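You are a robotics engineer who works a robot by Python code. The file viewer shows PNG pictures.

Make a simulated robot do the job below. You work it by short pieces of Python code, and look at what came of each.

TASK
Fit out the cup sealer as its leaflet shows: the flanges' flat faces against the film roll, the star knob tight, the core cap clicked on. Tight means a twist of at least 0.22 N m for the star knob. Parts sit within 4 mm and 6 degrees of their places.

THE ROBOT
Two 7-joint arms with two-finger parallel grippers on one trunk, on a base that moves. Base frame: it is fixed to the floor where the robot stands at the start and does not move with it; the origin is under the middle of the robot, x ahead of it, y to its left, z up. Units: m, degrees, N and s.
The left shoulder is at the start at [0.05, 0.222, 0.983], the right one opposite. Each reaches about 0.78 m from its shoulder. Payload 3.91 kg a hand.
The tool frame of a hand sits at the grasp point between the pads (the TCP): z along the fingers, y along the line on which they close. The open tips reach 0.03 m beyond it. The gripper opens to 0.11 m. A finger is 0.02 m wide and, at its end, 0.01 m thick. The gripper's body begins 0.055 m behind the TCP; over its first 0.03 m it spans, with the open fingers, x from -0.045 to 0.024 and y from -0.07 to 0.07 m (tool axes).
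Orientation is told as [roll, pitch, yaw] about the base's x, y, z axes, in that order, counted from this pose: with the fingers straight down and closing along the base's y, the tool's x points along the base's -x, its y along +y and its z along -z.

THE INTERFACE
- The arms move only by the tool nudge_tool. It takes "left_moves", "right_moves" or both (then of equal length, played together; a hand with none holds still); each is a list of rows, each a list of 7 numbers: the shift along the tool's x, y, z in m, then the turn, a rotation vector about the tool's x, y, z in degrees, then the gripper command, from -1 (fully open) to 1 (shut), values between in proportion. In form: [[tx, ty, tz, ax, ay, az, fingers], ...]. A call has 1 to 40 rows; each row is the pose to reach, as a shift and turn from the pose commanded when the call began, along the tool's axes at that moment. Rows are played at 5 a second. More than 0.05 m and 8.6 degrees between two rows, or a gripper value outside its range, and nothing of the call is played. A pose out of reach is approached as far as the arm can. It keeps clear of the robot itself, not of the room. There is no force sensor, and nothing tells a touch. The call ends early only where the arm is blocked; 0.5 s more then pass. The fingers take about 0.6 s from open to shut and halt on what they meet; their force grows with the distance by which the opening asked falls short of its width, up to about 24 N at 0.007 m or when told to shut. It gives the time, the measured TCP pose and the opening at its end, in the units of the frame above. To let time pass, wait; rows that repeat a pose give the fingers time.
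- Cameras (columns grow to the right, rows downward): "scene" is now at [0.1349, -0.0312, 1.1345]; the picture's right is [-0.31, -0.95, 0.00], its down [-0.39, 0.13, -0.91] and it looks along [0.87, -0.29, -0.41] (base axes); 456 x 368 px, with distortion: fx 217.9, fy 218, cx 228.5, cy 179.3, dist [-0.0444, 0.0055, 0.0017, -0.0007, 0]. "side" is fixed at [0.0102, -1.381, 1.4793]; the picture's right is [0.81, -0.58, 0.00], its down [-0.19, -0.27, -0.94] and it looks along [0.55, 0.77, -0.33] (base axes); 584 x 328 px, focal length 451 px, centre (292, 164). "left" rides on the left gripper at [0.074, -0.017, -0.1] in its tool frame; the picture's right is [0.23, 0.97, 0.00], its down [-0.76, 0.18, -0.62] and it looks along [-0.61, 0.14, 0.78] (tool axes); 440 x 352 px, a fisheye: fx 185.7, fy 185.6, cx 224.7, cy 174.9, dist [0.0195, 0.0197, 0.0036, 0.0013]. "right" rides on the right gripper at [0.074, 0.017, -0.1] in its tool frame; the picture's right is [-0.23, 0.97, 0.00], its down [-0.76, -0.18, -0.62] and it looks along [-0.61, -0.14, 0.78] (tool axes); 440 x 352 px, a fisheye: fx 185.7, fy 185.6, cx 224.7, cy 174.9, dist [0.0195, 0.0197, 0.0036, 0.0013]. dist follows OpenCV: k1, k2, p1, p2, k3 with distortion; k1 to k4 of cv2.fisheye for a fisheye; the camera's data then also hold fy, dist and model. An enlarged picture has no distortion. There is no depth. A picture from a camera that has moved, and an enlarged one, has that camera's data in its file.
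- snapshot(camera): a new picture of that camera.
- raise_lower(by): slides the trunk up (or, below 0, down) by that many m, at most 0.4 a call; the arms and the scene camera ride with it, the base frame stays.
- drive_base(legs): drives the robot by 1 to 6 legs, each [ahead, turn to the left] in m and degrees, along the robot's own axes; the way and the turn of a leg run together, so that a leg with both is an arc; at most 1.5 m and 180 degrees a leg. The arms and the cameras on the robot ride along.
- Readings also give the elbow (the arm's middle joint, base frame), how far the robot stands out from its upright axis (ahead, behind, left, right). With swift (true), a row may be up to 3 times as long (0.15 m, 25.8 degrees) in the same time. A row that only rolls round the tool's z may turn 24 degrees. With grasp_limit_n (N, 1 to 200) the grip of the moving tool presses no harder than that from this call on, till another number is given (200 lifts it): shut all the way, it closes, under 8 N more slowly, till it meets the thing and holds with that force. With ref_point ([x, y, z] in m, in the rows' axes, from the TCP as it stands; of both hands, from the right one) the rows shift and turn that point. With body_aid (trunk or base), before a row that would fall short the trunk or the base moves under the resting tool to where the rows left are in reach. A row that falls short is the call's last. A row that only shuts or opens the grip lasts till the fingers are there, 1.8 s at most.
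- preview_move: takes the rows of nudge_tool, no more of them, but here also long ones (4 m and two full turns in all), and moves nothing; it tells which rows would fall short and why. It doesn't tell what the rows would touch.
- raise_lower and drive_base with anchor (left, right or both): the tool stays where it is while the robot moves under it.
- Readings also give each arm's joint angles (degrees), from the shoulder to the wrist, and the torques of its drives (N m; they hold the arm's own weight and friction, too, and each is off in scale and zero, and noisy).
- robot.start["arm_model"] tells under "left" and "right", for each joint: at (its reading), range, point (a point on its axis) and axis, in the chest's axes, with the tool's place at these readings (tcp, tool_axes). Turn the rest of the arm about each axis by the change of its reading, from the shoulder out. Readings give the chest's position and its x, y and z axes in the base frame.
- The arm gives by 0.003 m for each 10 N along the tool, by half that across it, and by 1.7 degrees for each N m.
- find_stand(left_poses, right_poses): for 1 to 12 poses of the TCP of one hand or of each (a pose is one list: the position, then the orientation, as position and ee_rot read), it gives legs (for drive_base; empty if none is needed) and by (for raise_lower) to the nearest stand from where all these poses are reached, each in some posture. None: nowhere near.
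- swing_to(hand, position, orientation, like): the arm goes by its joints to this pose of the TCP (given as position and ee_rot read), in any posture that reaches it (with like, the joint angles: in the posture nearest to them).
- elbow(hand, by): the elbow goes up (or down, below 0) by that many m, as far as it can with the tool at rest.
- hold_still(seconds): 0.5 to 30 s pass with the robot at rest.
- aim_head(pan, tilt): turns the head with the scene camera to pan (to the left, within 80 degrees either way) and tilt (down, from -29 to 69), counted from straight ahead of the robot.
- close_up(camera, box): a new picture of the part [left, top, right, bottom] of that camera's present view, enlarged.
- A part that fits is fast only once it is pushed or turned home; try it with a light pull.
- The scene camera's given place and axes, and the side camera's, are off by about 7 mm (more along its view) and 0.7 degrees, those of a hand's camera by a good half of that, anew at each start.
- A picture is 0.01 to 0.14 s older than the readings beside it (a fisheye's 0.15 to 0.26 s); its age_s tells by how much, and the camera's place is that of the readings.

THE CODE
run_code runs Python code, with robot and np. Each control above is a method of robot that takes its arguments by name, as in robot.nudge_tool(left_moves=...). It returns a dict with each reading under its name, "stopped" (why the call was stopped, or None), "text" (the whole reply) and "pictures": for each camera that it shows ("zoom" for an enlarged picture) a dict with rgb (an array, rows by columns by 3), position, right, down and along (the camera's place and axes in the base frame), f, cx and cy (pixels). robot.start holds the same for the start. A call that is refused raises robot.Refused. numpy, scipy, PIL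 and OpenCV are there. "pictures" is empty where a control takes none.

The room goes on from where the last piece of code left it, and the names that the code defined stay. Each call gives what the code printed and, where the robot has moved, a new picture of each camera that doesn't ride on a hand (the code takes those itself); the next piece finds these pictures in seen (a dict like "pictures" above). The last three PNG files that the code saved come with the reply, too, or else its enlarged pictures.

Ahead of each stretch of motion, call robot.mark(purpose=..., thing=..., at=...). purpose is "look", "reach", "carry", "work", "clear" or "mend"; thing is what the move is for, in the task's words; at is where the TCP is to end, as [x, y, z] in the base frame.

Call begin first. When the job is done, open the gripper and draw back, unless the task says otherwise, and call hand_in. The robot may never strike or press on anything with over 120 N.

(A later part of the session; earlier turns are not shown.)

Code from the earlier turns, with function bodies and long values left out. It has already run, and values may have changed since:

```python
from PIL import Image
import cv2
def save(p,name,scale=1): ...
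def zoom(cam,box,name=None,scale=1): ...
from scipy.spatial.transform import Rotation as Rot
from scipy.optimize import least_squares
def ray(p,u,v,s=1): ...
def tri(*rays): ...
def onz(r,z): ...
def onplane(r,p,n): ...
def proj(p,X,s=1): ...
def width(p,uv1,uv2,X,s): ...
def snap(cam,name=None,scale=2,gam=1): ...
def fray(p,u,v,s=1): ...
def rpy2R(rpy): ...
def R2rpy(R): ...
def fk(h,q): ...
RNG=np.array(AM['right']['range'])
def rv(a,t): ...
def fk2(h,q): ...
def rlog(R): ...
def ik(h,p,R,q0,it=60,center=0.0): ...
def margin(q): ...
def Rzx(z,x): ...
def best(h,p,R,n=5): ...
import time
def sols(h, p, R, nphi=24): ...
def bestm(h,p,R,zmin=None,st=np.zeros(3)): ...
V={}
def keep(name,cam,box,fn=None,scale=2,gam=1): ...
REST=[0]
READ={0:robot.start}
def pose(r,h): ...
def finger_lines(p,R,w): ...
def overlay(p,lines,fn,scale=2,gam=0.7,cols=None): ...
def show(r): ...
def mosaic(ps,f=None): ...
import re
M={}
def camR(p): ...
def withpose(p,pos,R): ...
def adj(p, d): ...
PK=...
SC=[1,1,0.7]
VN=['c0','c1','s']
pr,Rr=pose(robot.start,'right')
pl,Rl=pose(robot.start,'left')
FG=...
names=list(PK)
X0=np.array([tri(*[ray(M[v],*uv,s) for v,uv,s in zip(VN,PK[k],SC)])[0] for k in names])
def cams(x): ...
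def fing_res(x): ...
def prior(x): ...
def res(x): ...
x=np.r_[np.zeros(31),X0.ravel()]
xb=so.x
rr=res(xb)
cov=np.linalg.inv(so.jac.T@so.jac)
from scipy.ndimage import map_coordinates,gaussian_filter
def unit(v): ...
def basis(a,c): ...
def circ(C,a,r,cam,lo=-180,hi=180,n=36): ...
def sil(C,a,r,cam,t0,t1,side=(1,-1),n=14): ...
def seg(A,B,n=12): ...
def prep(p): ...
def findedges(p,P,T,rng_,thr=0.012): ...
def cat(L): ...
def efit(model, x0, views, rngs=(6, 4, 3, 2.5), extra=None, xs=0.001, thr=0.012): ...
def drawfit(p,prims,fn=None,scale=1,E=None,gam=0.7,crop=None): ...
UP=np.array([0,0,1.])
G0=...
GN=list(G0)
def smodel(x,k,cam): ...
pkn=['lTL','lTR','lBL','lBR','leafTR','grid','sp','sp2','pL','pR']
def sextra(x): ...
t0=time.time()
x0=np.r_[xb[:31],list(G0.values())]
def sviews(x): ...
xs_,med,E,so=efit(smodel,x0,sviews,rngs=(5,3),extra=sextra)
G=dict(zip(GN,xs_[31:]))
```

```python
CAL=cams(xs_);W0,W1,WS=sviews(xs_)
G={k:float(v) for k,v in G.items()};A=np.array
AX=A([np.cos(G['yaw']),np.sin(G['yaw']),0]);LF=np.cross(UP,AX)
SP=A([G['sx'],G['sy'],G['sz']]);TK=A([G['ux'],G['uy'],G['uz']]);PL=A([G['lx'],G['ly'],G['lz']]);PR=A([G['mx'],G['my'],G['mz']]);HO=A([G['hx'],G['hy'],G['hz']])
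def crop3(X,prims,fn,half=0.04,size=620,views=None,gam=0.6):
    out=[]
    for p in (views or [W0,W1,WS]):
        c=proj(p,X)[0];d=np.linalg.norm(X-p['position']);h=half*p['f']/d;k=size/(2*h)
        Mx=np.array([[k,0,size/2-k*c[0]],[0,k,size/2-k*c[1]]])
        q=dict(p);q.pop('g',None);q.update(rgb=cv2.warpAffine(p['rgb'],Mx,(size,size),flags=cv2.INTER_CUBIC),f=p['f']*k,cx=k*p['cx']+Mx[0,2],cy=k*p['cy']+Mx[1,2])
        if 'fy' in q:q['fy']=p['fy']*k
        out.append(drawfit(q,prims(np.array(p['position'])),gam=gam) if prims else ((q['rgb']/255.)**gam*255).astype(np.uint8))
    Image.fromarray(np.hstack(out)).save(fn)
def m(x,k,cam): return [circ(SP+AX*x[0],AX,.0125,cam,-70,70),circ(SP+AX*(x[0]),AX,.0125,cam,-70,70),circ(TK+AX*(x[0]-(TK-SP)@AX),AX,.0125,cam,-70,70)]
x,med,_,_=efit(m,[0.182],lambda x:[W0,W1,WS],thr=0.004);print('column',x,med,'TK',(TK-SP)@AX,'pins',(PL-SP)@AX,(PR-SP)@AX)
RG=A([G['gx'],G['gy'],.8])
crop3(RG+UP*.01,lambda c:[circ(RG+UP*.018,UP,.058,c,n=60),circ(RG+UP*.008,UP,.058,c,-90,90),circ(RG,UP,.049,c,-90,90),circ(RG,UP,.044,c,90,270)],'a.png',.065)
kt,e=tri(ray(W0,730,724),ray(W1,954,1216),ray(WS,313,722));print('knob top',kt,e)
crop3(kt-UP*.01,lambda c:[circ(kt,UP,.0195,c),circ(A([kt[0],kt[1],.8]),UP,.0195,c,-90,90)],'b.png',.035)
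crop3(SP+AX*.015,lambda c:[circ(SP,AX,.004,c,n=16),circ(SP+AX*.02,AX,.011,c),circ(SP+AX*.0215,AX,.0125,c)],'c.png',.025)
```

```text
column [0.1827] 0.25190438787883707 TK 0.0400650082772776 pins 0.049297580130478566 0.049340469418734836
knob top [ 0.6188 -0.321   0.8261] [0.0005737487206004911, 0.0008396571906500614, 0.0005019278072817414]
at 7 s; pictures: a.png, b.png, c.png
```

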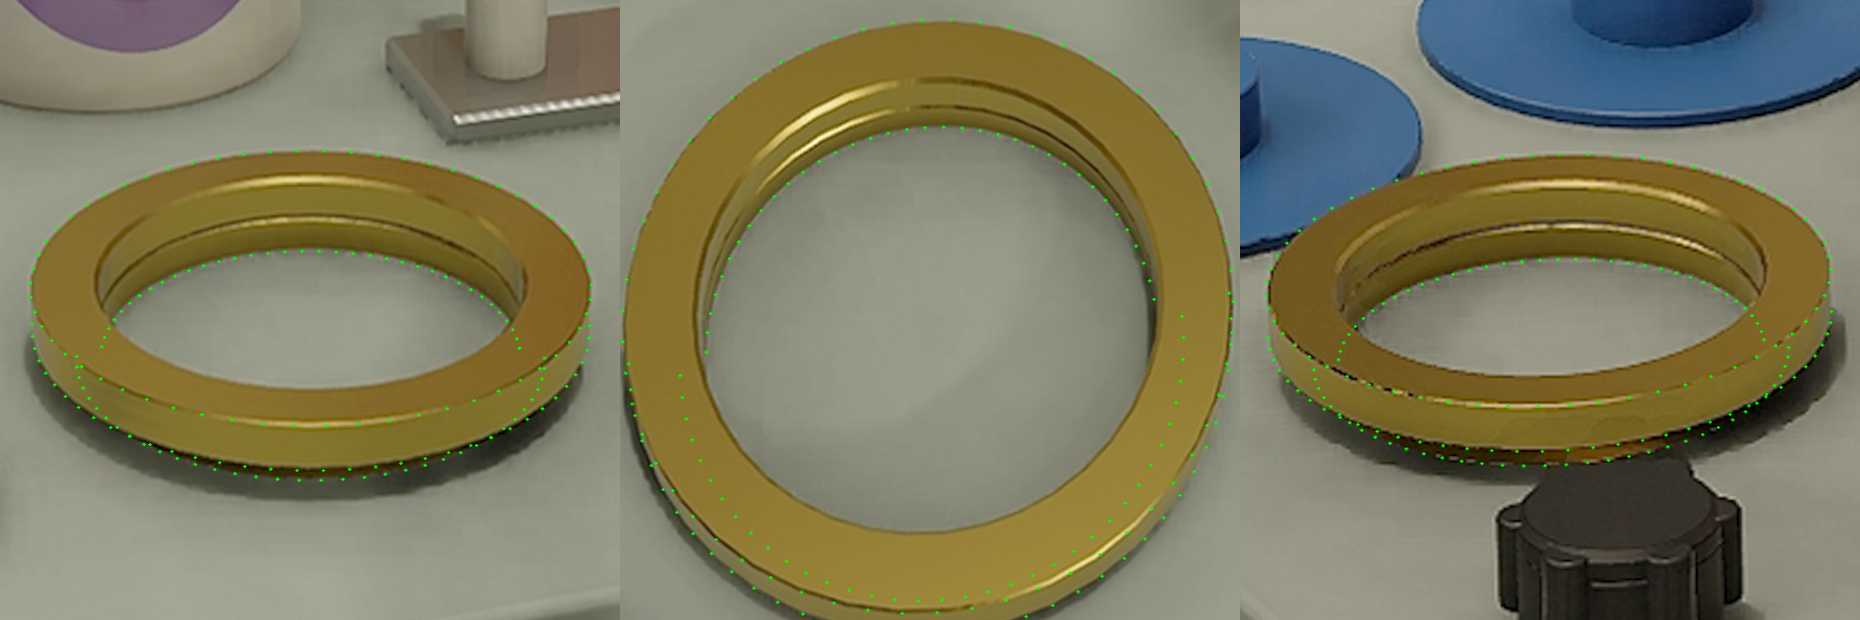

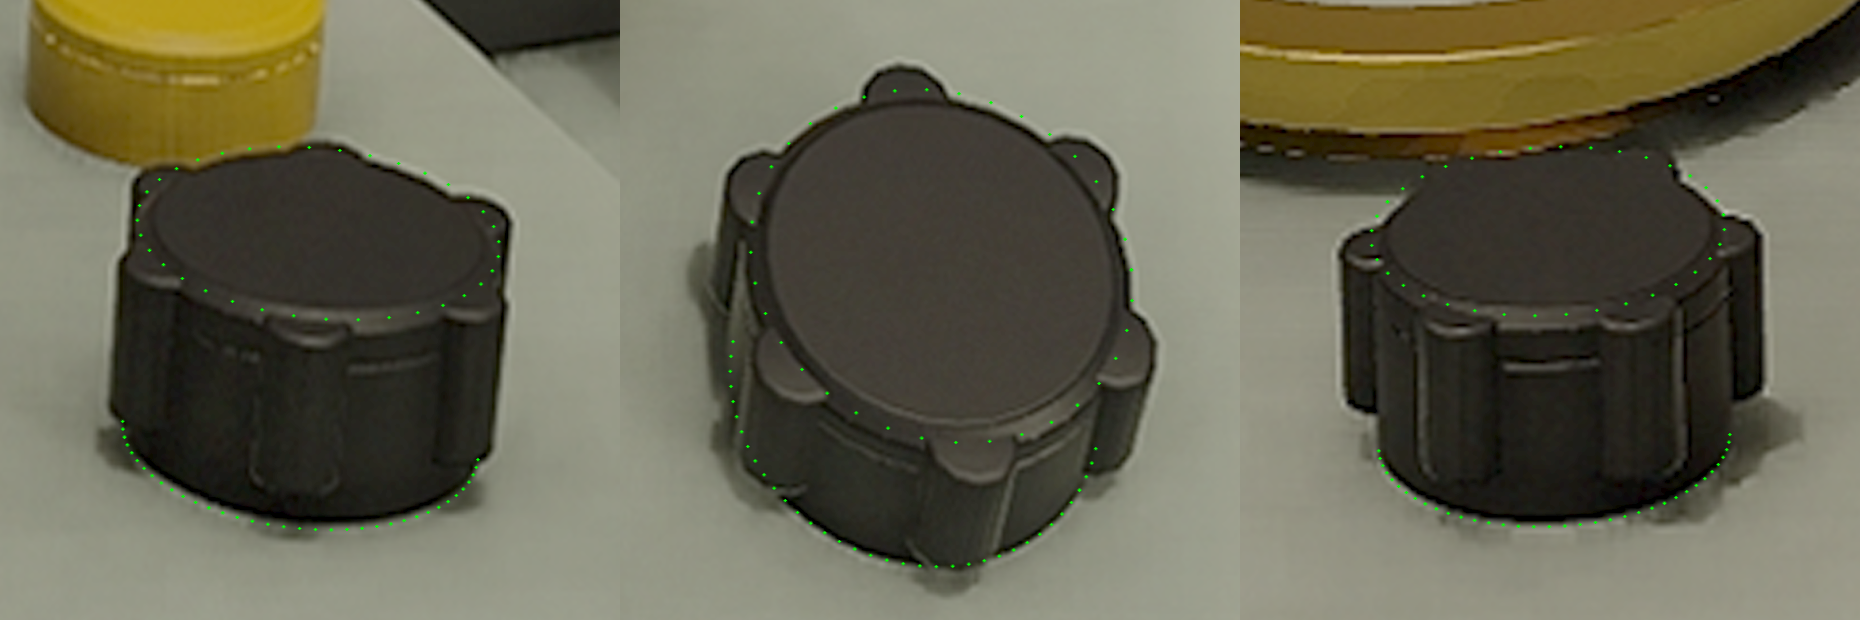

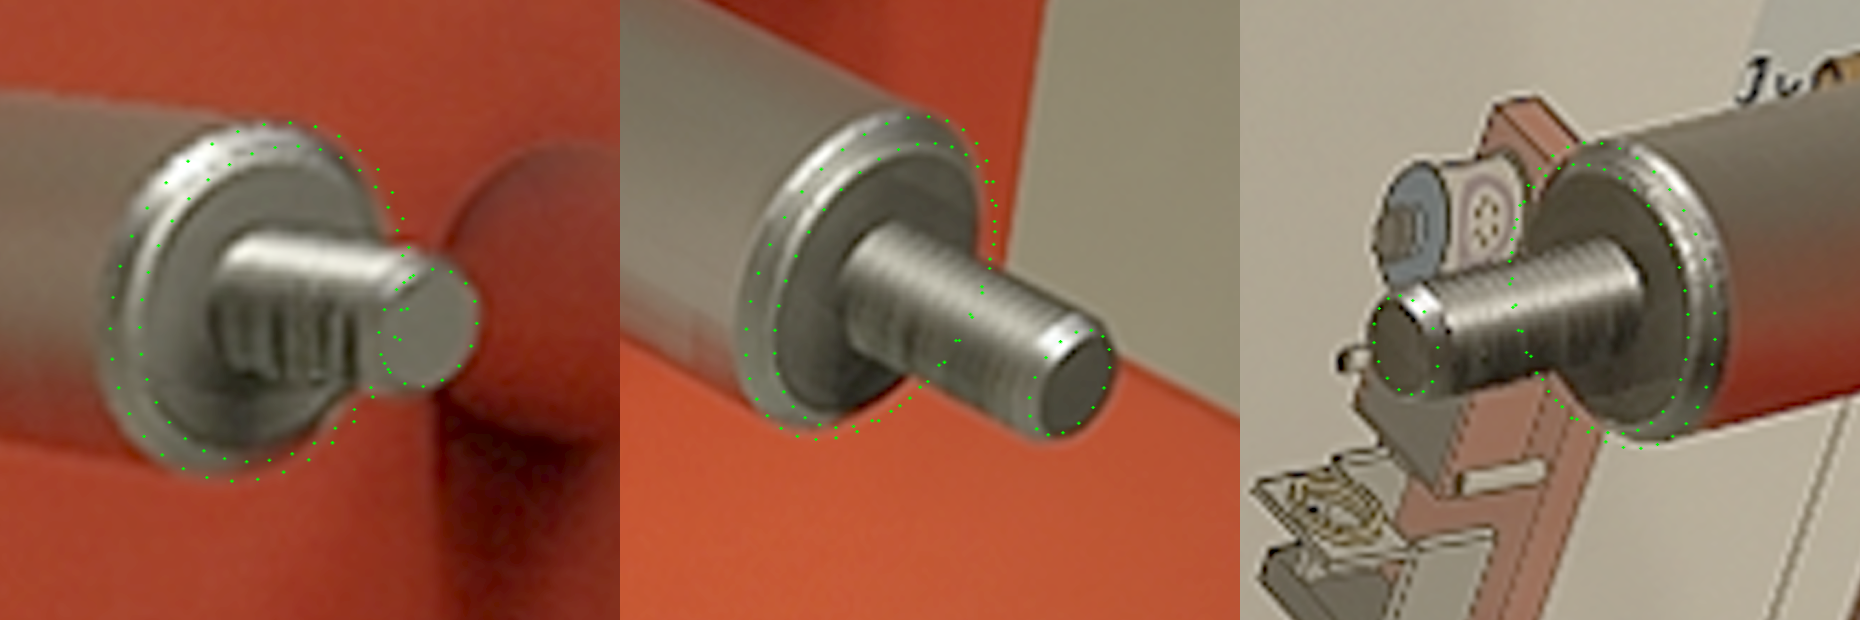

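```python
from scipy.spatial.transform import Slerp
from scipy.ndimage import gaussian_filter1d
COL=0.183
rl=READ[1]
CMD={'right':[A([0.6405,-0.3150,1.3264]),rpy2R([0.05,0,-0.4]),-1.0],'left':[A([0.8022,-0.0309,1.2797]),rpy2R([0,-0.02,-0.3]),-1.0]}
def gw(w): return float(np.clip(1-w/0.055,-1,1))
def plan(h,wps,vmax=0.044,wmax=7.8,blend=0.04,ease=2.0,vend=None,n=None,start=None):
    # wps: list of (p,R,g); None keeps the last. Corners are rounded, speed eased at both ends.
    P=[list(start or CMD[h])]
    for w in wps:
        w=list(w)+[None]*(3-len(w));P.append([P[-1][i] if w[i] is None else (A(w[i],float) if i<2 else w[i]) for i in range(3)])
    cost=[max(np.linalg.norm(b[0]-a[0])/vmax,np.degrees(np.linalg.norm(rlog(a[1].T@b[1])))/wmax,1e-3) for a,b in zip(P,P[1:])]
    T=np.r_[0,np.cumsum(cost)];N=800;t=np.linspace(0,T[-1],N)
    pos=np.stack([np.interp(t,T,[p[0][i] for p in P]) for i in range(3)],1);g=np.interp(t,T,[p[2] for p in P])
    q=Slerp(T,Rot.from_matrix([p[1] for p in P]))(np.clip(t,0,T[-1])).as_quat()
    for i in range(1,N):
        if q[i]@q[i-1]<0:q[i]*=-1
    if blend and len(P)>2:
        sg=blend/vmax/T[-1]*N/2
        def sm(a):
            e=np.vstack([2*a[0]-a[:0:-1],a,2*a[-1]-a[-2::-1]]);return gaussian_filter1d(e,sg,axis=0)[N-1:2*N-1]
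        pos=sm(pos);q=sm(q)
    e=min(ease,T[-1]);n=n or max(1,int(np.ceil(T[-1]+e)))
    u=np.linspace(0,1,2001);fr=max(min(e/(T[-1]+e),0.5),1e-6);v=np.minimum(1,np.minimum(u,1-u)/fr);s=np.cumsum(v);s=(s-s[0])/(s[-1]-s[0])
    idx=np.interp(np.arange(1,n+1)/n,u,s)*(N-1);out=[]
    for k in idx:
        f=lambda a:A([np.interp(k,np.arange(N),a[:,i]) for i in range(a.shape[1])])
        out.append([f(pos),Rot.from_quat(f(q)).as_matrix(),float(np.interp(k,np.arange(N),g))])
    out[-1]=list(P[-1]);return out
def torows(h,path):
    p0,R0_,_=CMD[h];rows=[]
    for p,R,g in path: rows.append([float(v) for v in np.r_[R0_.T@(p-p0),np.degrees(rlog(R0_.T@R)),np.clip(g,-1,1)]])
    return rows
def prev(h,path):
    r=robot.preview_move(**{h+'_moves':torows(h,path)});print(len(path),'rows:',r['text']);return r
LAST=[rl];LOG=[]
def go(right=None,left=None,quiet=False,**kw):
    ps={h:p for h,p in(('right',right),('left',left)) if p};n=max(len(p) for p in ps.values())
    for h in ps: ps[h]=list(ps[h])+[ps[h][-1]]*(n-len(ps[h]))
    r=robot.nudge_tool(**{h+'_moves':torows(h,p) for h,p in ps.items()},**kw)
    LAST[0]=r;REST[0]+=1;READ[REST[0]]={k:v for k,v in r.items() if k!='pictures'}
    if r['stopped']: print('STOPPED',r['stopped']);print(r['text'])
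    for h,p in ps.items():
        CMD[h]=list(p[-1]);pm,Rm=pose(r,h);dp=pm-CMD[h][0];dr=np.degrees(rlog(Rm@CMD[h][1].T));LOG.append((h,REST[0],dp,dr))
        if not quiet:print(h,'t',r['time'],'at',pm,'err mm',np.round(dp*1e3,1),'deg',np.round(dr,2),'w',r[h+'_gripper_width'],'\n  q',r[h+'_joint angles'],'tau',r[h+'_joint torques'],'elbow',r[h+'_elbow'],'chest',r['chest position'])
    return r
def Rdown(yaw): return rpy2R([0,0,yaw])
def pol(a): return A([np.cos(np.radians(a)),np.sin(np.radians(a)),0])
ringgrip=RG+0.051*pol(250)
pth=plan('right',[(ringgrip+UP*0.20,Rdown(-20),gw(.036)),(ringgrip+UP*0.075,)])
prev('right',pth)
pth2=plan('right',[(ringgrip+UP*0.04,),(ringgrip+UP*0.09,),([0.66,-0.46,0.90],Rdown(-60)),(HO+0.051*pol(200)+UP*0.05,Rdown(-70))],start=pth[-1],vmax=.1,wmax=20)
prev('right',pth+pth2);
```

```text
13 rows: every row is in reach
20 rows: every row is in reach
at 7 s; pictures: scene, side
```

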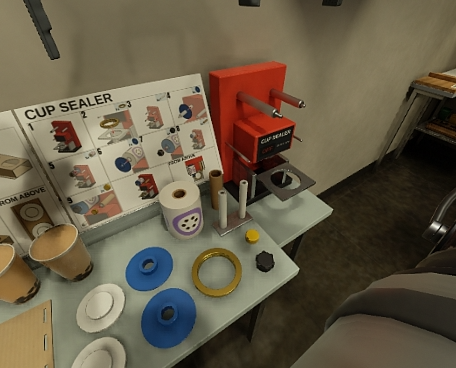

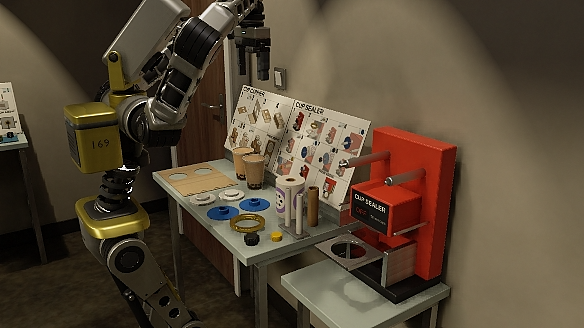

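```python
def corr(p):
    return adj(p,CAL['s'] if p['cam']=='side' else CAL['c1'])
SCENE_POSE=[(np.array(W1['position']),camR(W1))]
def dproj(p,X):   # pixel in the plain picture
    X=A(X,float)-p['position'];z=X@p['along'];x=X@p['right']/z;y=X@p['down']/z
    if p.get('model')=='radial':
        k1,k2,p1,p2,k3=p['dist'];r2=x*x+y*y;f=1+k1*r2+k2*r2*r2;x,y=x*f+2*p1*x*y+p2*(r2+2*x*x),y*f+p1*(r2+2*y*y)+2*p2*x*y
    return A([p['cx']+p['f']*x,p['cy']+p.get('fy',p['f'])*y]),z
BASEPIC={'scene':{k:v for k,v in seen['scene'].items() if k!='rgb'},'side':{k:v for k,v in seen['side'].items() if k!='rgb'}}
def look(cam,X,half=0.06):
    b=BASEPIC[cam];c,z=dproj(b,X);h=half*b['f']/z*1.15;tw,th=(76,61) if cam=='scene' else (97,55);Wd,Hd=(456,368) if cam=='scene' else (584,328)
    def grid(c,t,Lm):
        n=max(1,int(np.ceil((2*h-t)/(t*.85)))+1);g=np.linspace(c-h,c+h-t,n) if n>1 else A([c-t/2]);return np.clip(np.round(g),0,Lm-t)
    ps=[keep('tmp',cam,[u,v,u+tw,v+th]) for u in grid(c[0],tw,Wd) for v in grid(c[1],th,Hd)]
    p=mosaic(ps,1300 if cam=='scene' else 2700);p['given']=np.array(p['position'])
    return corr(p) if cam=='side' else withpose(p,*SCENE_POSE[0])
def look2(X,half=0.06): return [look('scene',X,half),look('side',X,half)]
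def fprims(p,R,w,z0=-.03):
    L=[]
    for s in(1,-1):
        c=p+A([[-.01,s*w/2,z0],[-.01,s*w/2,.03],[.01,s*w/2,.03],[.01,s*w/2,z0]])@R.T
        L+=[seg(c[0],c[1]),seg(c[1],c[2],6),seg(c[2],c[3])]
    return L
robot.mark(purpose='reach',thing='brass ring',at=list(ringgrip+UP*0.04))
r=go(right=pth)
vs=look2(CMD['right'][0]-UP*.02);print(vs[0]['given'])
crop3(CMD['right'][0]-UP*.02,lambda c:fprims(*CMD['right'][:2],r['right_gripper_width'])+[circ(RG+UP*.018,UP,.058,c,n=60)],'a.png',.05,800,vs)
snap('right','b.png',2,0.8);
```

```text
right t 10.2 at [ 0.6471 -0.2631  0.8736] err mm [-0.9 -0.8 -1.4] deg [0.07 0.19 0.2 ] w 0.0358 
  q [-61.9, 141.9, 27.4, 128.9, -99.8, 42.4, -78.1] tau [10.33, 1.76, 3.04, 0.34, -0.05, -0.09, 0.04] elbow [0.6031, -0.4504, 1.2806] chest [0.3366, -0.0508, 1.1824]
[ 0.4518 -0.1024  1.3054]
at 10 s; pictures: scene, side, a.png, b.png
```

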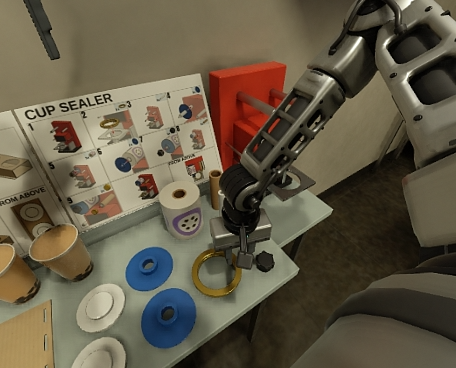

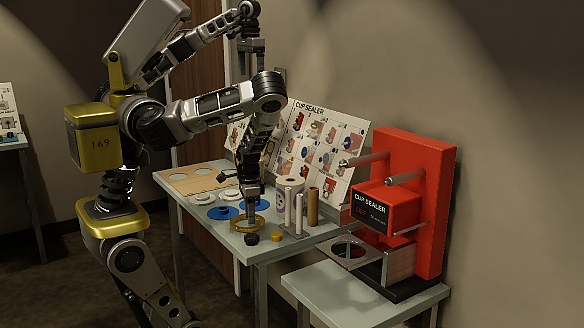

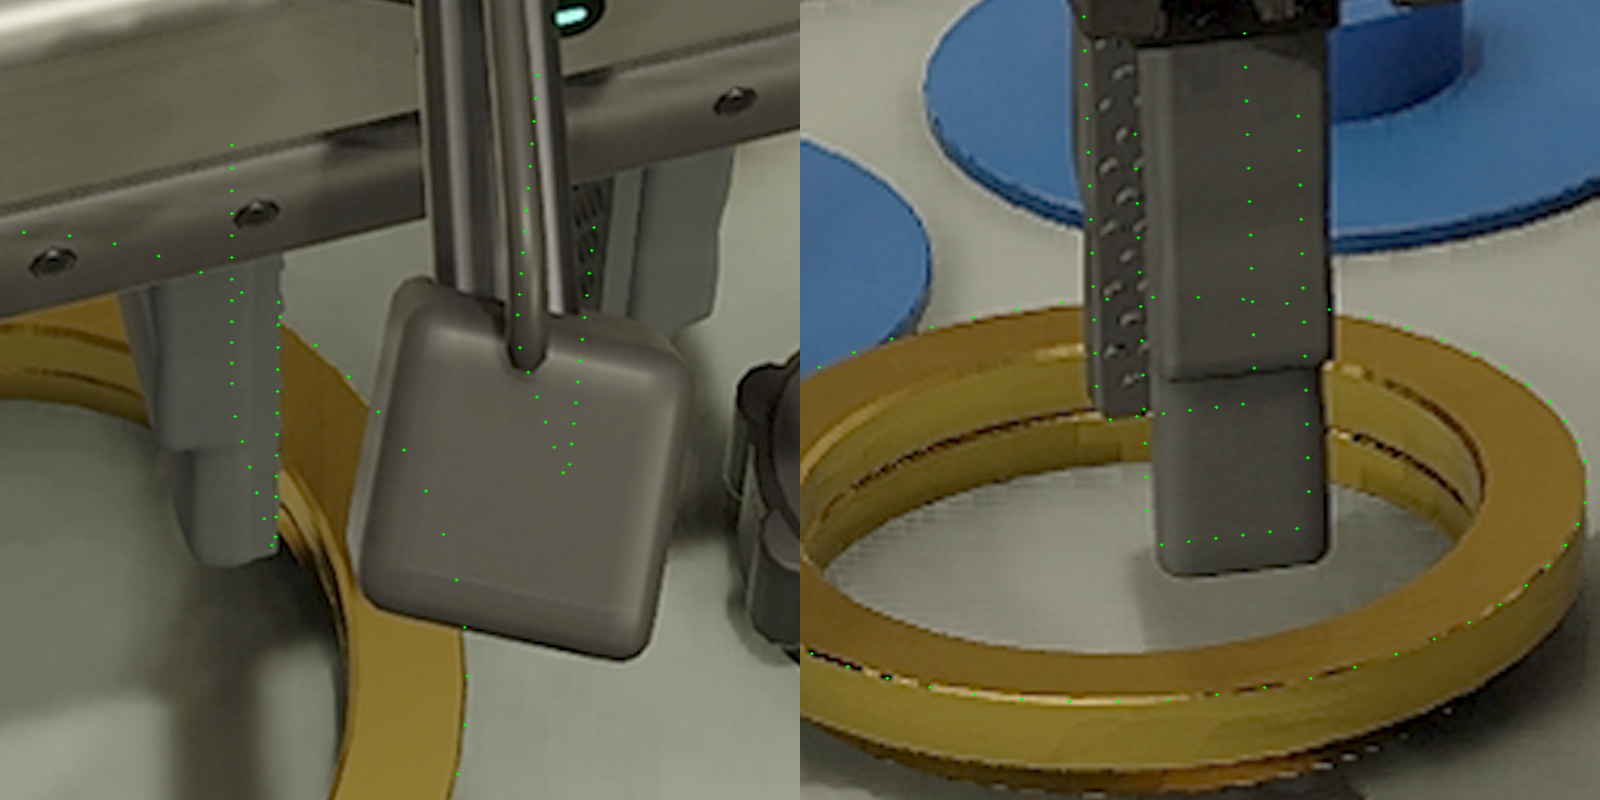

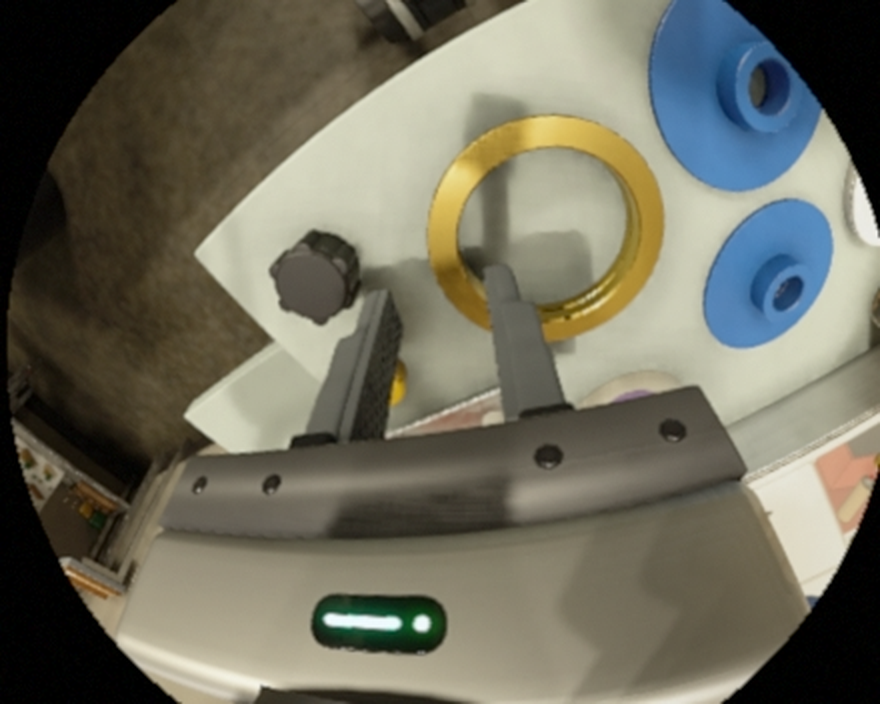

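```python
def hold(h,g,n=1,start=None):
    s=start or CMD[h];return [[s[0],s[1],g]]*n
pth=plan('right',[(ringgrip+UP*0.0395,)],vmax=.02)
r=go(right=pth+hold('right',1,2,pth[-1]))
robot.mark(purpose='carry',thing='brass ring',at=list(HO+0.051*pol(200)+UP*0.03))
gripT={'ring':CMD['right'][1].T@(RG-CMD['right'][0])}
r=go(right=plan('right',[(ringgrip+UP*0.08,)],vmax=.025))
def ringmodel(x,k,cam):
    a=unit([x[3],x[4],1]);C=x[:3]
    return [circ(C+a*.0177,a,.0578,cam,95,265,40),circ(C+a*.0177,a,.0441,cam,-70,70,30),circ(C+a*.0085,a,.0578,cam,-80,80,40),circ(C+a*.0003,a,.0442,cam,120,240,24)]
c=CMD['right'][0]+CMD['right'][1]@gripT['ring'];vs=look2(c,.07)
crop3(c,lambda cam:ringmodel(np.r_[c,0,0],0,cam),'a.png',.075,800,vs)
```

```text
right t 12.2 at [ 0.6491 -0.266   0.8417] err mm [ 1.1 -3.7  2.2] deg [ 0.07  0.19 -0.  ] w 0.014 
  q [-66.9, 146.2, 24.5, 125.5, -106.0, 37.0, -72.4] tau [11.15, 1.45, 3.05, 0.59, 0.03, -0.05, 0.02] elbow [0.6214, -0.437, 1.2691] chest [0.3361, -0.0511, 1.1838]
right t 13.4 at [ 0.6481 -0.2626  0.8799] err mm [ 0.1 -0.3 -0.1] deg [-0.03  0.22  0.  ] w 0.014 
  q [-61.9, 140.4, 29.1, 129.4, -99.2, 44.5, -78.6] tau [11.32, 1.08, 3.38, 0.76, -0.03, -0.1, -0.04] elbow [0.5991, -0.4569, 1.2741] chest [0.3368, -0.051, 1.1817]
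at 13 s; pictures: scene, side, a.png
```

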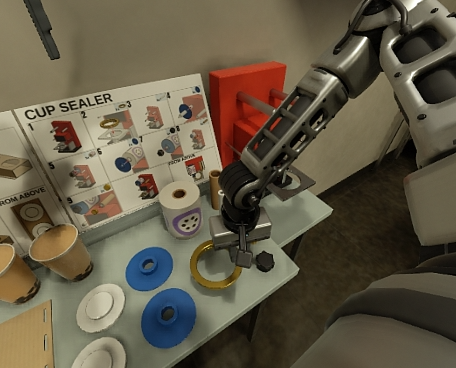

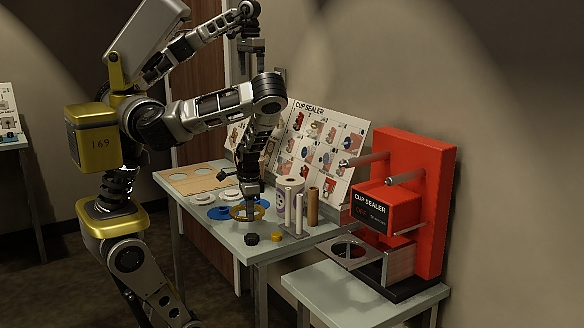

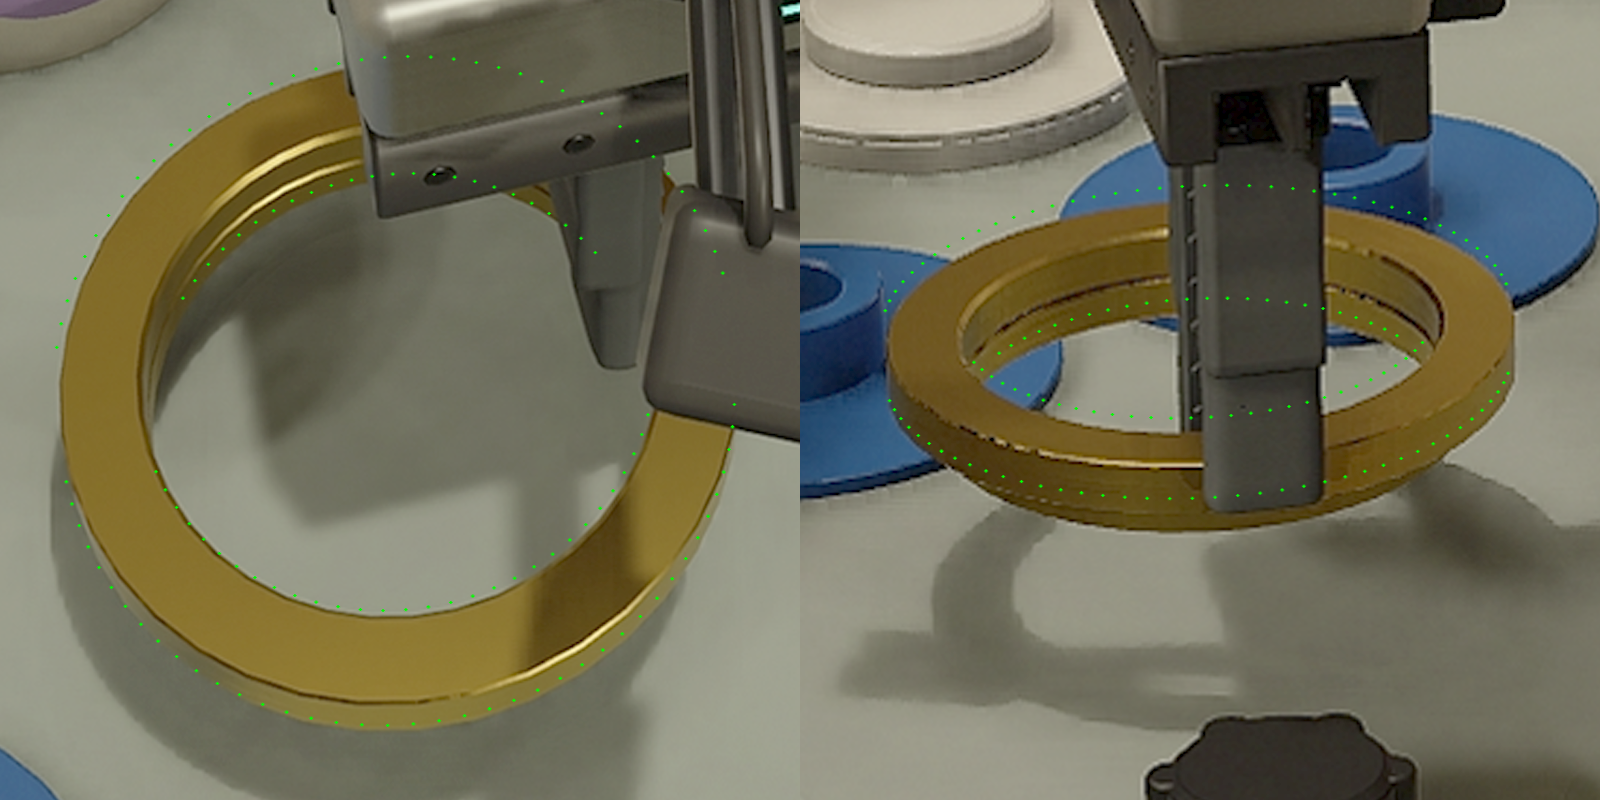

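```python
x,med,E,so=efit(ringmodel,np.r_[c-UP*.003,0,0],lambda x:vs,rngs=(14,10,6,3,2.5))
print(x,med,'offset',x[:3]-c,'tilt deg',np.degrees(x[3:5]))
crop3(c,lambda cam:ringmodel(x,0,cam),'a.png',.075,800,vs)
xr=x
CH=A([0.3367,-0.0509,1.1822]);RCH=Rot.from_euler('z',-0.0074).as_matrix()
def options(h,p,R,n=24,mm=0):
    Q,E=sols(h,RCH.T@(A(p)-CH),RCH.T@R,n);E=E@RCH.T+CH
    m=np.minimum(Q-RNG[:,0],RNG[:,1]-Q).min(1)
    for q,e,k in zip(Q,E,m):
        if k>mm:print('  ',np.round(q),np.round(e,2),round(k))
print('now');options('right',*CMD['right'][:2],36)
print('place');options('right',HO+0.051*pol(200)+UP*0.03,Rdown(-70),36)
```

```text
[ 0.6655 -0.2152  0.8377 -0.0003  0.0004] 0.2342772936883921 offset [ 0.     -0.0008 -0.0028] tilt deg [-0.0175  0.0216]
now
   [ 109.   49. -139.  129.   77.  -56.   99.] [ 0.58 -0.49  1.24] 8
   [  99.   55. -126.  129.   75.  -65.   96.] [ 0.57 -0.51  1.2 ] 15
   [  84.   59. -109.  129.   72.  -73.   93.] [ 0.55 -0.52  1.16] 15
   [ 67.  60. -90. 129.  68. -82.  90.] [ 0.53 -0.52  1.12] 15
   [ 49.  59. -70. 129.  64. -90.  87.] [ 0.52 -0.52  1.08] 15
   [ 35.  55. -54. 129.  60. -99.  82.] [ 0.5  -0.51  1.04] 15
   [  24.   49.  -41.  129.   55. -106.   77.] [ 0.48 -0.49  1.  ] 9
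   [  17.   41.  -31.  129.   49. -114.   71.] [ 0.47 -0.46  0.97] 1
   [ 109.   49. -139.  129. -103.   56.  -81.] [ 0.58 -0.49  1.24] 8
   [  99.   55. -126.  129. -105.   65.  -84.] [ 0.57 -0.51  1.2 ] 15
   [  84.   59. -109.  129. -108.   73.  -87.] [ 0.55 -0.52  1.16] 15
   [  67.   60.  -90.  129. -112.   82.  -90.] [ 0.53 -0.52  1.12] 15
   [  49.   59.  -70.  129. -116.   90.  -93.] [ 0.52 -0.52  1.08] 15
   [  35.   55.  -54.  129. -120.   99.  -98.] [ 0.5  -0.51  1.04] 15
   [  24.   49.  -41.  129. -125.  106. -103.] [ 0.48 -0.49  1.  ] 9
   [  17.   41.  -31.  129. -131.  114. -109.] [ 0.47 -0.46  0.97] 1
   [-58. 146.  24. 129.  82. -38. 103.] [ 0.61 -0.43  1.3 ] 1
   [-63. 139.  31. 129.  80. -47. 101.] [ 0.6  -0.46  1.27] 3
   [-58. 146.  24. 129. -98.  38. -77.] [ 0.61 -0.43  1.3 ] 1
   [ -63.  139.   31.  129. -100.   47.  -79.] [ 0.6  -0.46  1.27] 3
place
   [  24.   37.   18.   75.   25. -110.   45.] [ 0.5  -0.46  0.97] 5
   [  26.   31.   24.   75.   15. -112.   39.] [ 0.51 -0.43  0.97] 3
   [  29.   26.   31.   75.    5. -113.   32.] [ 0.53 -0.41  0.96] 2
   [  33.   21.   37.   75.   -6. -113.   26.] [ 0.55 -0.39  0.96] 2
   [  37.   16.   44.   75.  -16. -112.   19.] [ 0.57 -0.37  0.97] 3
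   [  42.   12.   51.   75.  -26. -110.   13.] [ 0.59 -0.35  0.98] 5
   [  47.    9.   58.   75.  -36. -106.    7.] [ 0.6  -0.34  0.99] 9
   [  52.    6.   65.   75.  -45. -102.    3.] [ 0.62 -0.32  1.01] 13
   [ 58.   4.  73.  75. -53. -98.  -2.] [ 0.64 -0.31  1.03] 17
   [ 63.   2.  81.  75. -62. -92.  -5.] [ 0.65 -0.31  1.05] 23
   [ 69.   2.  88.  75. -69. -87.  -7.] [ 0.66 -0.3   1.08] 25
   [ 75.   2.  96.  75. -77. -81.  -9.] [ 0.67 -0.31  1.1 ] 25
   [ 81.   3. 104.  75. -85. -75. -10.] [ 0.68 -0.31  1.13] 26
   [ 87.   5. 112.  75. -93. -69. -10.] [ 0.68 -0.32  1.16] 28
   [  92.    7.  119.   75. -101.  -62.  -10.] [ 0.68 -0.33  1.18] 28
   [  98.   11.  126.   75. -110.  -56.   -8.] [ 0.67 -0.35  1.21] 21
   [ 102.   14.  133.   75. -119.  -51.   -5.] [ 0.67 -0.36  1.23] 14
   [ 107.   19.  140.   75. -130.  -46.    0.] [ 0.65 -0.38  1.25] 7
   [ 110.   24.  147.   75. -143.  -42.    7.] [ 0.64 -0.4   1.26] 0
   [ 109.   69. -145.   75.  109.  -57.   67.] [ 0.5  -0.55  1.21] 2
   [  96.   73. -124.   75.  100.  -63.   69.] [ 0.49 -0.55  1.18] 23
   [ 75.  75. -96.  75.  92. -69.  69.] [ 0.47 -0.56  1.16] 46
   [ 53.  74. -66.  75.  84. -75.  69.] [ 0.47 -0.56  1.13] 40
   [ 36.  71. -43.  75.  76. -82.  68.] [ 0.46 -0.55  1.1 ] 33
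   [ 27.  66. -26.  75.  69. -87.  66.] [ 0.46 -0.54  1.07] 28
   [ 23.  60. -14.  75.  61. -93.  63.] [ 0.46 -0.53  1.05] 22
   [ 21.  54.  -5.  75.  53. -98.  60.] [ 0.46 -0.51  1.03] 17
   [  21.   48.    4.   75.   44. -103.   56.] [ 0.47 -0.5   1.  ] 12
   [  22.   42.   11.   75.   35. -107.   51.] [ 0.48 -0.48  0.99] 8
   [  24.   37.   18.   75. -155.  110. -135.] [ 0.5  -0.46  0.97] 5
   [  37.   16.   44.   75.  164.  112. -161.] [ 0.57 -0.37  0.97] 0
   [  42.   12.   51.   75.  154.  110. -167.] [ 0.59 -0.35  0.98] 5
   [ 75.   2.  96.  75. 103.  81. 171.] [ 0.67 -0.31  1.1 ] 1
   [ 81.   3. 104.  75.  95.  75. 170.] [ 0.68 -0.31  1.13] 2
   [ 87.   5. 112.  75.  87.  69. 170.] [ 0.68 -0.32  1.16] 2
   [ 92.   7. 119.  75.  79.  62. 170.] [ 0.68 -0.33  1.18] 2
   [ 109.   69. -145.   75.  -71.   57. -113.] [ 0.5  -0.55  1.21] 2
   [  96.   73. -124.   75.  -80.   63. -111.] [ 0.49 -0.55  1.18] 23
   [  75.   75.  -96.   75.  -88.   69. -111.] [ 0.47 -0.56  1.16] 46
   [  53.   74.  -66.   75.  -96.   75. -111.] [ 0.47 -0.56  1.13] 40
   [  36.   71.  -43.   75. -104.   82. -112.] [ 0.46 -0.55  1.1 ] 33
   [  27.   66.  -26.   75. -111.   87. -114.] [ 0.46 -0.54  1.07] 28
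   [  23.   60.  -14.   75. -119.   93. -117.] [ 0.46 -0.53  1.05] 22
   [  21.   54.   -5.   75. -127.   98. -120.] [ 0.46 -0.51  1.03] 17
   [  21.   48.    4.   75. -136.  103. -124.] [ 0.47 -0.5   1.  ] 12
   [  22.   42.   11.   75. -145.  107. -129.] [ 0.48 -0.48  0.99] 8
   [-60. 134.  -7.  75. 156. -39.  45.] [ 0.57 -0.49  1.27] 6
   [-59. 128.   1.  75. 141. -42.  53.] [ 0.55 -0.51  1.26] 7
   [-60. 122.  10.  75. 129. -46.  59.] [ 0.53 -0.52  1.24] 6
   [-64. 116.  21.  75. 118. -51.  64.] [ 0.52 -0.54  1.23] 2
   [ -63.  146.  -20.   75.    7.   37. -155.] [ 0.61 -0.45  1.27] 1
   [ -61.  140.  -14.   75.   -9.   37. -145.] [ 0.59 -0.47  1.27] 5
   [ -60.  134.   -7.   75.  -24.   39. -135.] [ 0.57 -0.49  1.27] 6
   [ -59.  128.    1.   75.  -39.   42. -127.] [ 0.55 -0.51  1.26] 7
   [ -60.  122.   10.   75.  -51.   46. -121.] [ 0.53 -0.52  1.24] 6
   [ -64.  116.   21.   75.  -62.   51. -116.] [ 0.52 -0.54  1.23] 2
at 13 s; pictures: a.png
```

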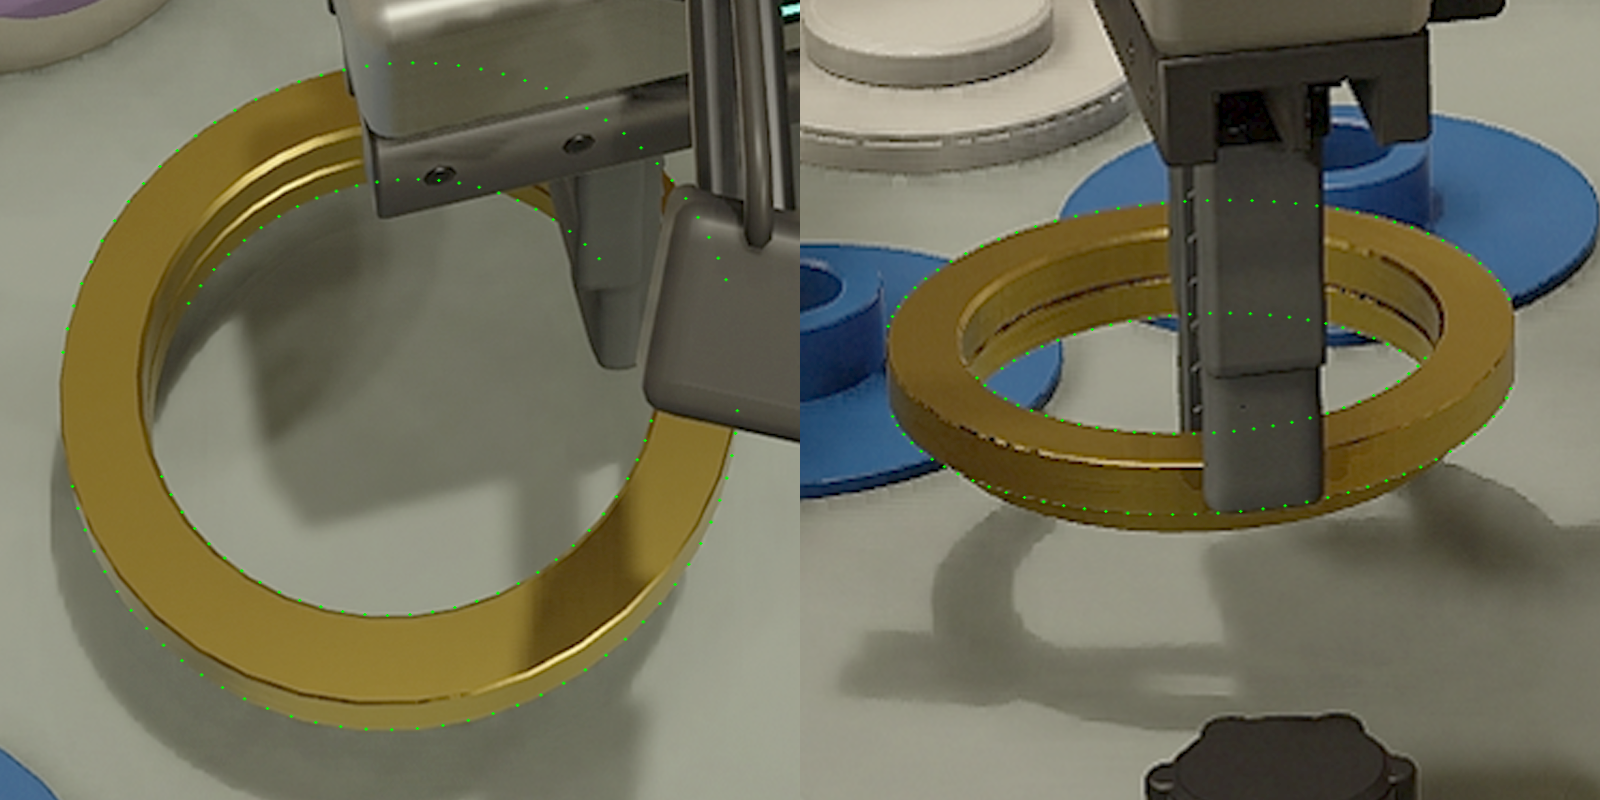

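```python
def inhand(h,C,a):
    p,R,_=CMD[h];return R.T@(A(C)-p),R.T@unit(a)
ringT=inhand('right',xr[:3],[xr[3],xr[4],1])
def track(h,path,q0=None,step=1,center=0.1):
    q=A(q0 if q0 is not None else LAST[0][h+'_joint angles'],float)
    for i,(p,R,g) in enumerate(path):
        q,e,P=ik(h,RCH.T@(p-CH),RCH.T@R,q,it=14,center=center)
        if i%step==0 or i==len(path)-1:print('  ',i,np.round(p,3),np.round(q),'m',round(margin(q).min()),'e',round(e*1e3,1),'elbow',np.round(RCH@P[3]+CH,2))
    return q
def ringpose(C,yaw): R=Rdown(yaw);return (A(C)-R@ringT[0],R)
pth=plan('right',[ringpose([0.665,-0.33,0.862],-32),ringpose([0.675,-0.47,0.865],-50),ringpose([0.74,-0.55,0.862],-66),ringpose(HO+UP*0.014,-70)],vmax=.036)
track('right',pth);prev('right',pth)
for p,R,g in pth:
    c=p+R@ringT[0];print(np.round(c,3),round(np.hypot(c[0]-G['r2x'],c[1]-G['r2y'])-.068,3),round(np.hypot(c[0]-G['r1x'],c[1]-G['r1y'])-.068,3),end=' | ')
```

```text
0 [ 0.647 -0.271  0.882] [ -61.  138.   28.  130. -100.   45.  -79.] m 5 e 0.0 elbow [ 0.59 -0.47  1.28]
   1 [ 0.645 -0.296  0.887] [-57. 133.  25. 131. -99.  46. -82.] m 9 e 0.0 elbow [ 0.57 -0.49  1.28]
   2 [ 0.642 -0.33   0.895] [-51. 126.  18. 131. -97.  47. -88.] m 13 e 0.0 elbow [ 0.53 -0.51  1.28]
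   3 [ 0.639 -0.364  0.902] [-43. 119.  11. 130. -95.  50. -94.] m 14 e 0.0 elbow [ 0.5  -0.53  1.28]
   4 [ 0.638 -0.399  0.905] [-33. 112.   3. 127. -94.  54. -99.] m 17 e 0.0 elbow [ 0.46 -0.55  1.26]
   5 [ 0.637 -0.434  0.906] [ -20.  107.   -8.  124.  -93.   57. -103.] m 20 e 0.0 elbow [ 0.43 -0.56  1.25]
   6 [ 0.637 -0.469  0.907] [ -10.  107.  -20.  119.  -89.   56. -107.] m 25 e 0.0 elbow [ 0.42 -0.56  1.26]
   7 [ 0.642 -0.502  0.907] [  -8.  108.  -23.  113.  -85.   55. -110.] m 31 e 0.0 elbow [ 0.41 -0.56  1.26]
   8 [ 0.661 -0.531  0.906] [ -11.  104.  -17.  105.  -83.   59. -111.] m 39 e 0.0 elbow [ 0.41 -0.56  1.24]
   9 [ 0.684 -0.556  0.904] [ -27.   98.    4.   96.  -85.   66. -110.] m 39 e 0.0 elbow [ 0.42 -0.57  1.21]
   10 [ 0.712 -0.572  0.899] [ -45.  107.   14.   87.  -74.   59. -112.] m 21 e 0.0 elbow [ 0.46 -0.56  1.23]
   11 [ 0.736 -0.578  0.893] [ -54.  114.   17.   80.  -65.   55. -114.] m 12 e 0.0 elbow [ 0.5  -0.54  1.24]
   12 [ 0.744 -0.579  0.891] [ -56.  117.   16.   77.  -61.   54. -116.] m 10 e 0.0 elbow [ 0.51 -0.54  1.24]
13 rows: every row is in reach
[ 0.666 -0.224  0.84 ] 0.105 0.06 | [ 0.665 -0.25   0.845] 0.084 0.046 | [ 0.665 -0.285  0.853] 0.06 0.036 | [ 0.666 -0.321  0.859] 0.042 0.037 | [ 0.667 -0.358  0.862] 0.031 0.048 | [ 0.67  -0.396  0.863] 0.034 0.069 | [ 0.673 -0.434  0.864] 0.049 0.096 | [ 0.681 -0.471  0.865] 0.068 0.123 | [ 0.703 -0.503  0.864] 0.085 0.146 | [ 0.729 -0.533  0.862] 0.106 0.169 | [ 0.759 -0.553  0.857] 0.121 0.185 | [ 0.783 -0.56   0.851] 0.129 0.193 | [ 0.791 -0.563  0.849] 0.132 0.196 |
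at 13 s; pictures: scene, side
```

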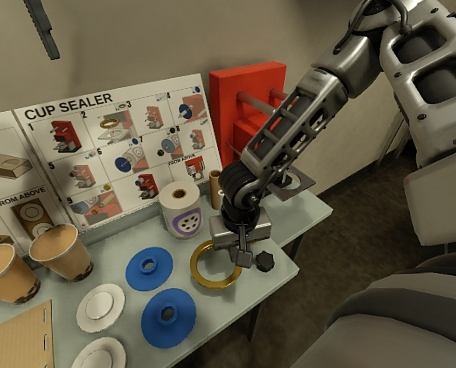

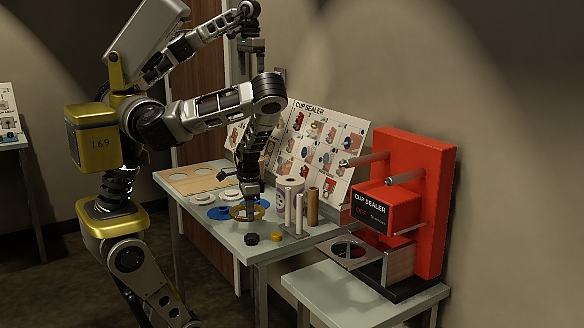

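```python
r=go(right=pth)
c=CMD['right'][0]+CMD['right'][1]@ringT[0];vs=look2(c,.075)
x,med,E,so=efit(ringmodel,np.r_[c,0,0],lambda x:vs,rngs=(8,5,3,2.5))
print(x,med,'to hole',x[:3]-HO,'tilt deg',np.degrees(x[3:5]),vs[0]['given'])
crop3(c,lambda cam:ringmodel(x,0,cam)+[circ(HO,UP,.05,cam)],'a.png',.08,800,vs)
```

```text
right t 16.5 at [ 0.7442 -0.5798  0.8926] err mm [ 0.  -0.3  1.4] deg [ 0.1  -0.28  0.2 ] w 0.014 
  q [-56.1, 115.3, 18.0, 77.5, -63.3, 55.2, -115.3] tau [11.16, 5.54, 4.23, -2.22, -0.05, -0.15, 0.05] elbow [0.5043, -0.5406, 1.2386] chest [0.3359, -0.05, 1.1803]
[ 0.7929 -0.5637  0.8508 -0.0012  0.0112] 0.2905955879663563 to hole [ 0.0014 -0.0011  0.0159] tilt deg [-0.0714  0.6405] [ 0.4518 -0.1025  1.3036]
at 17 s; pictures: scene, side, a.png
```

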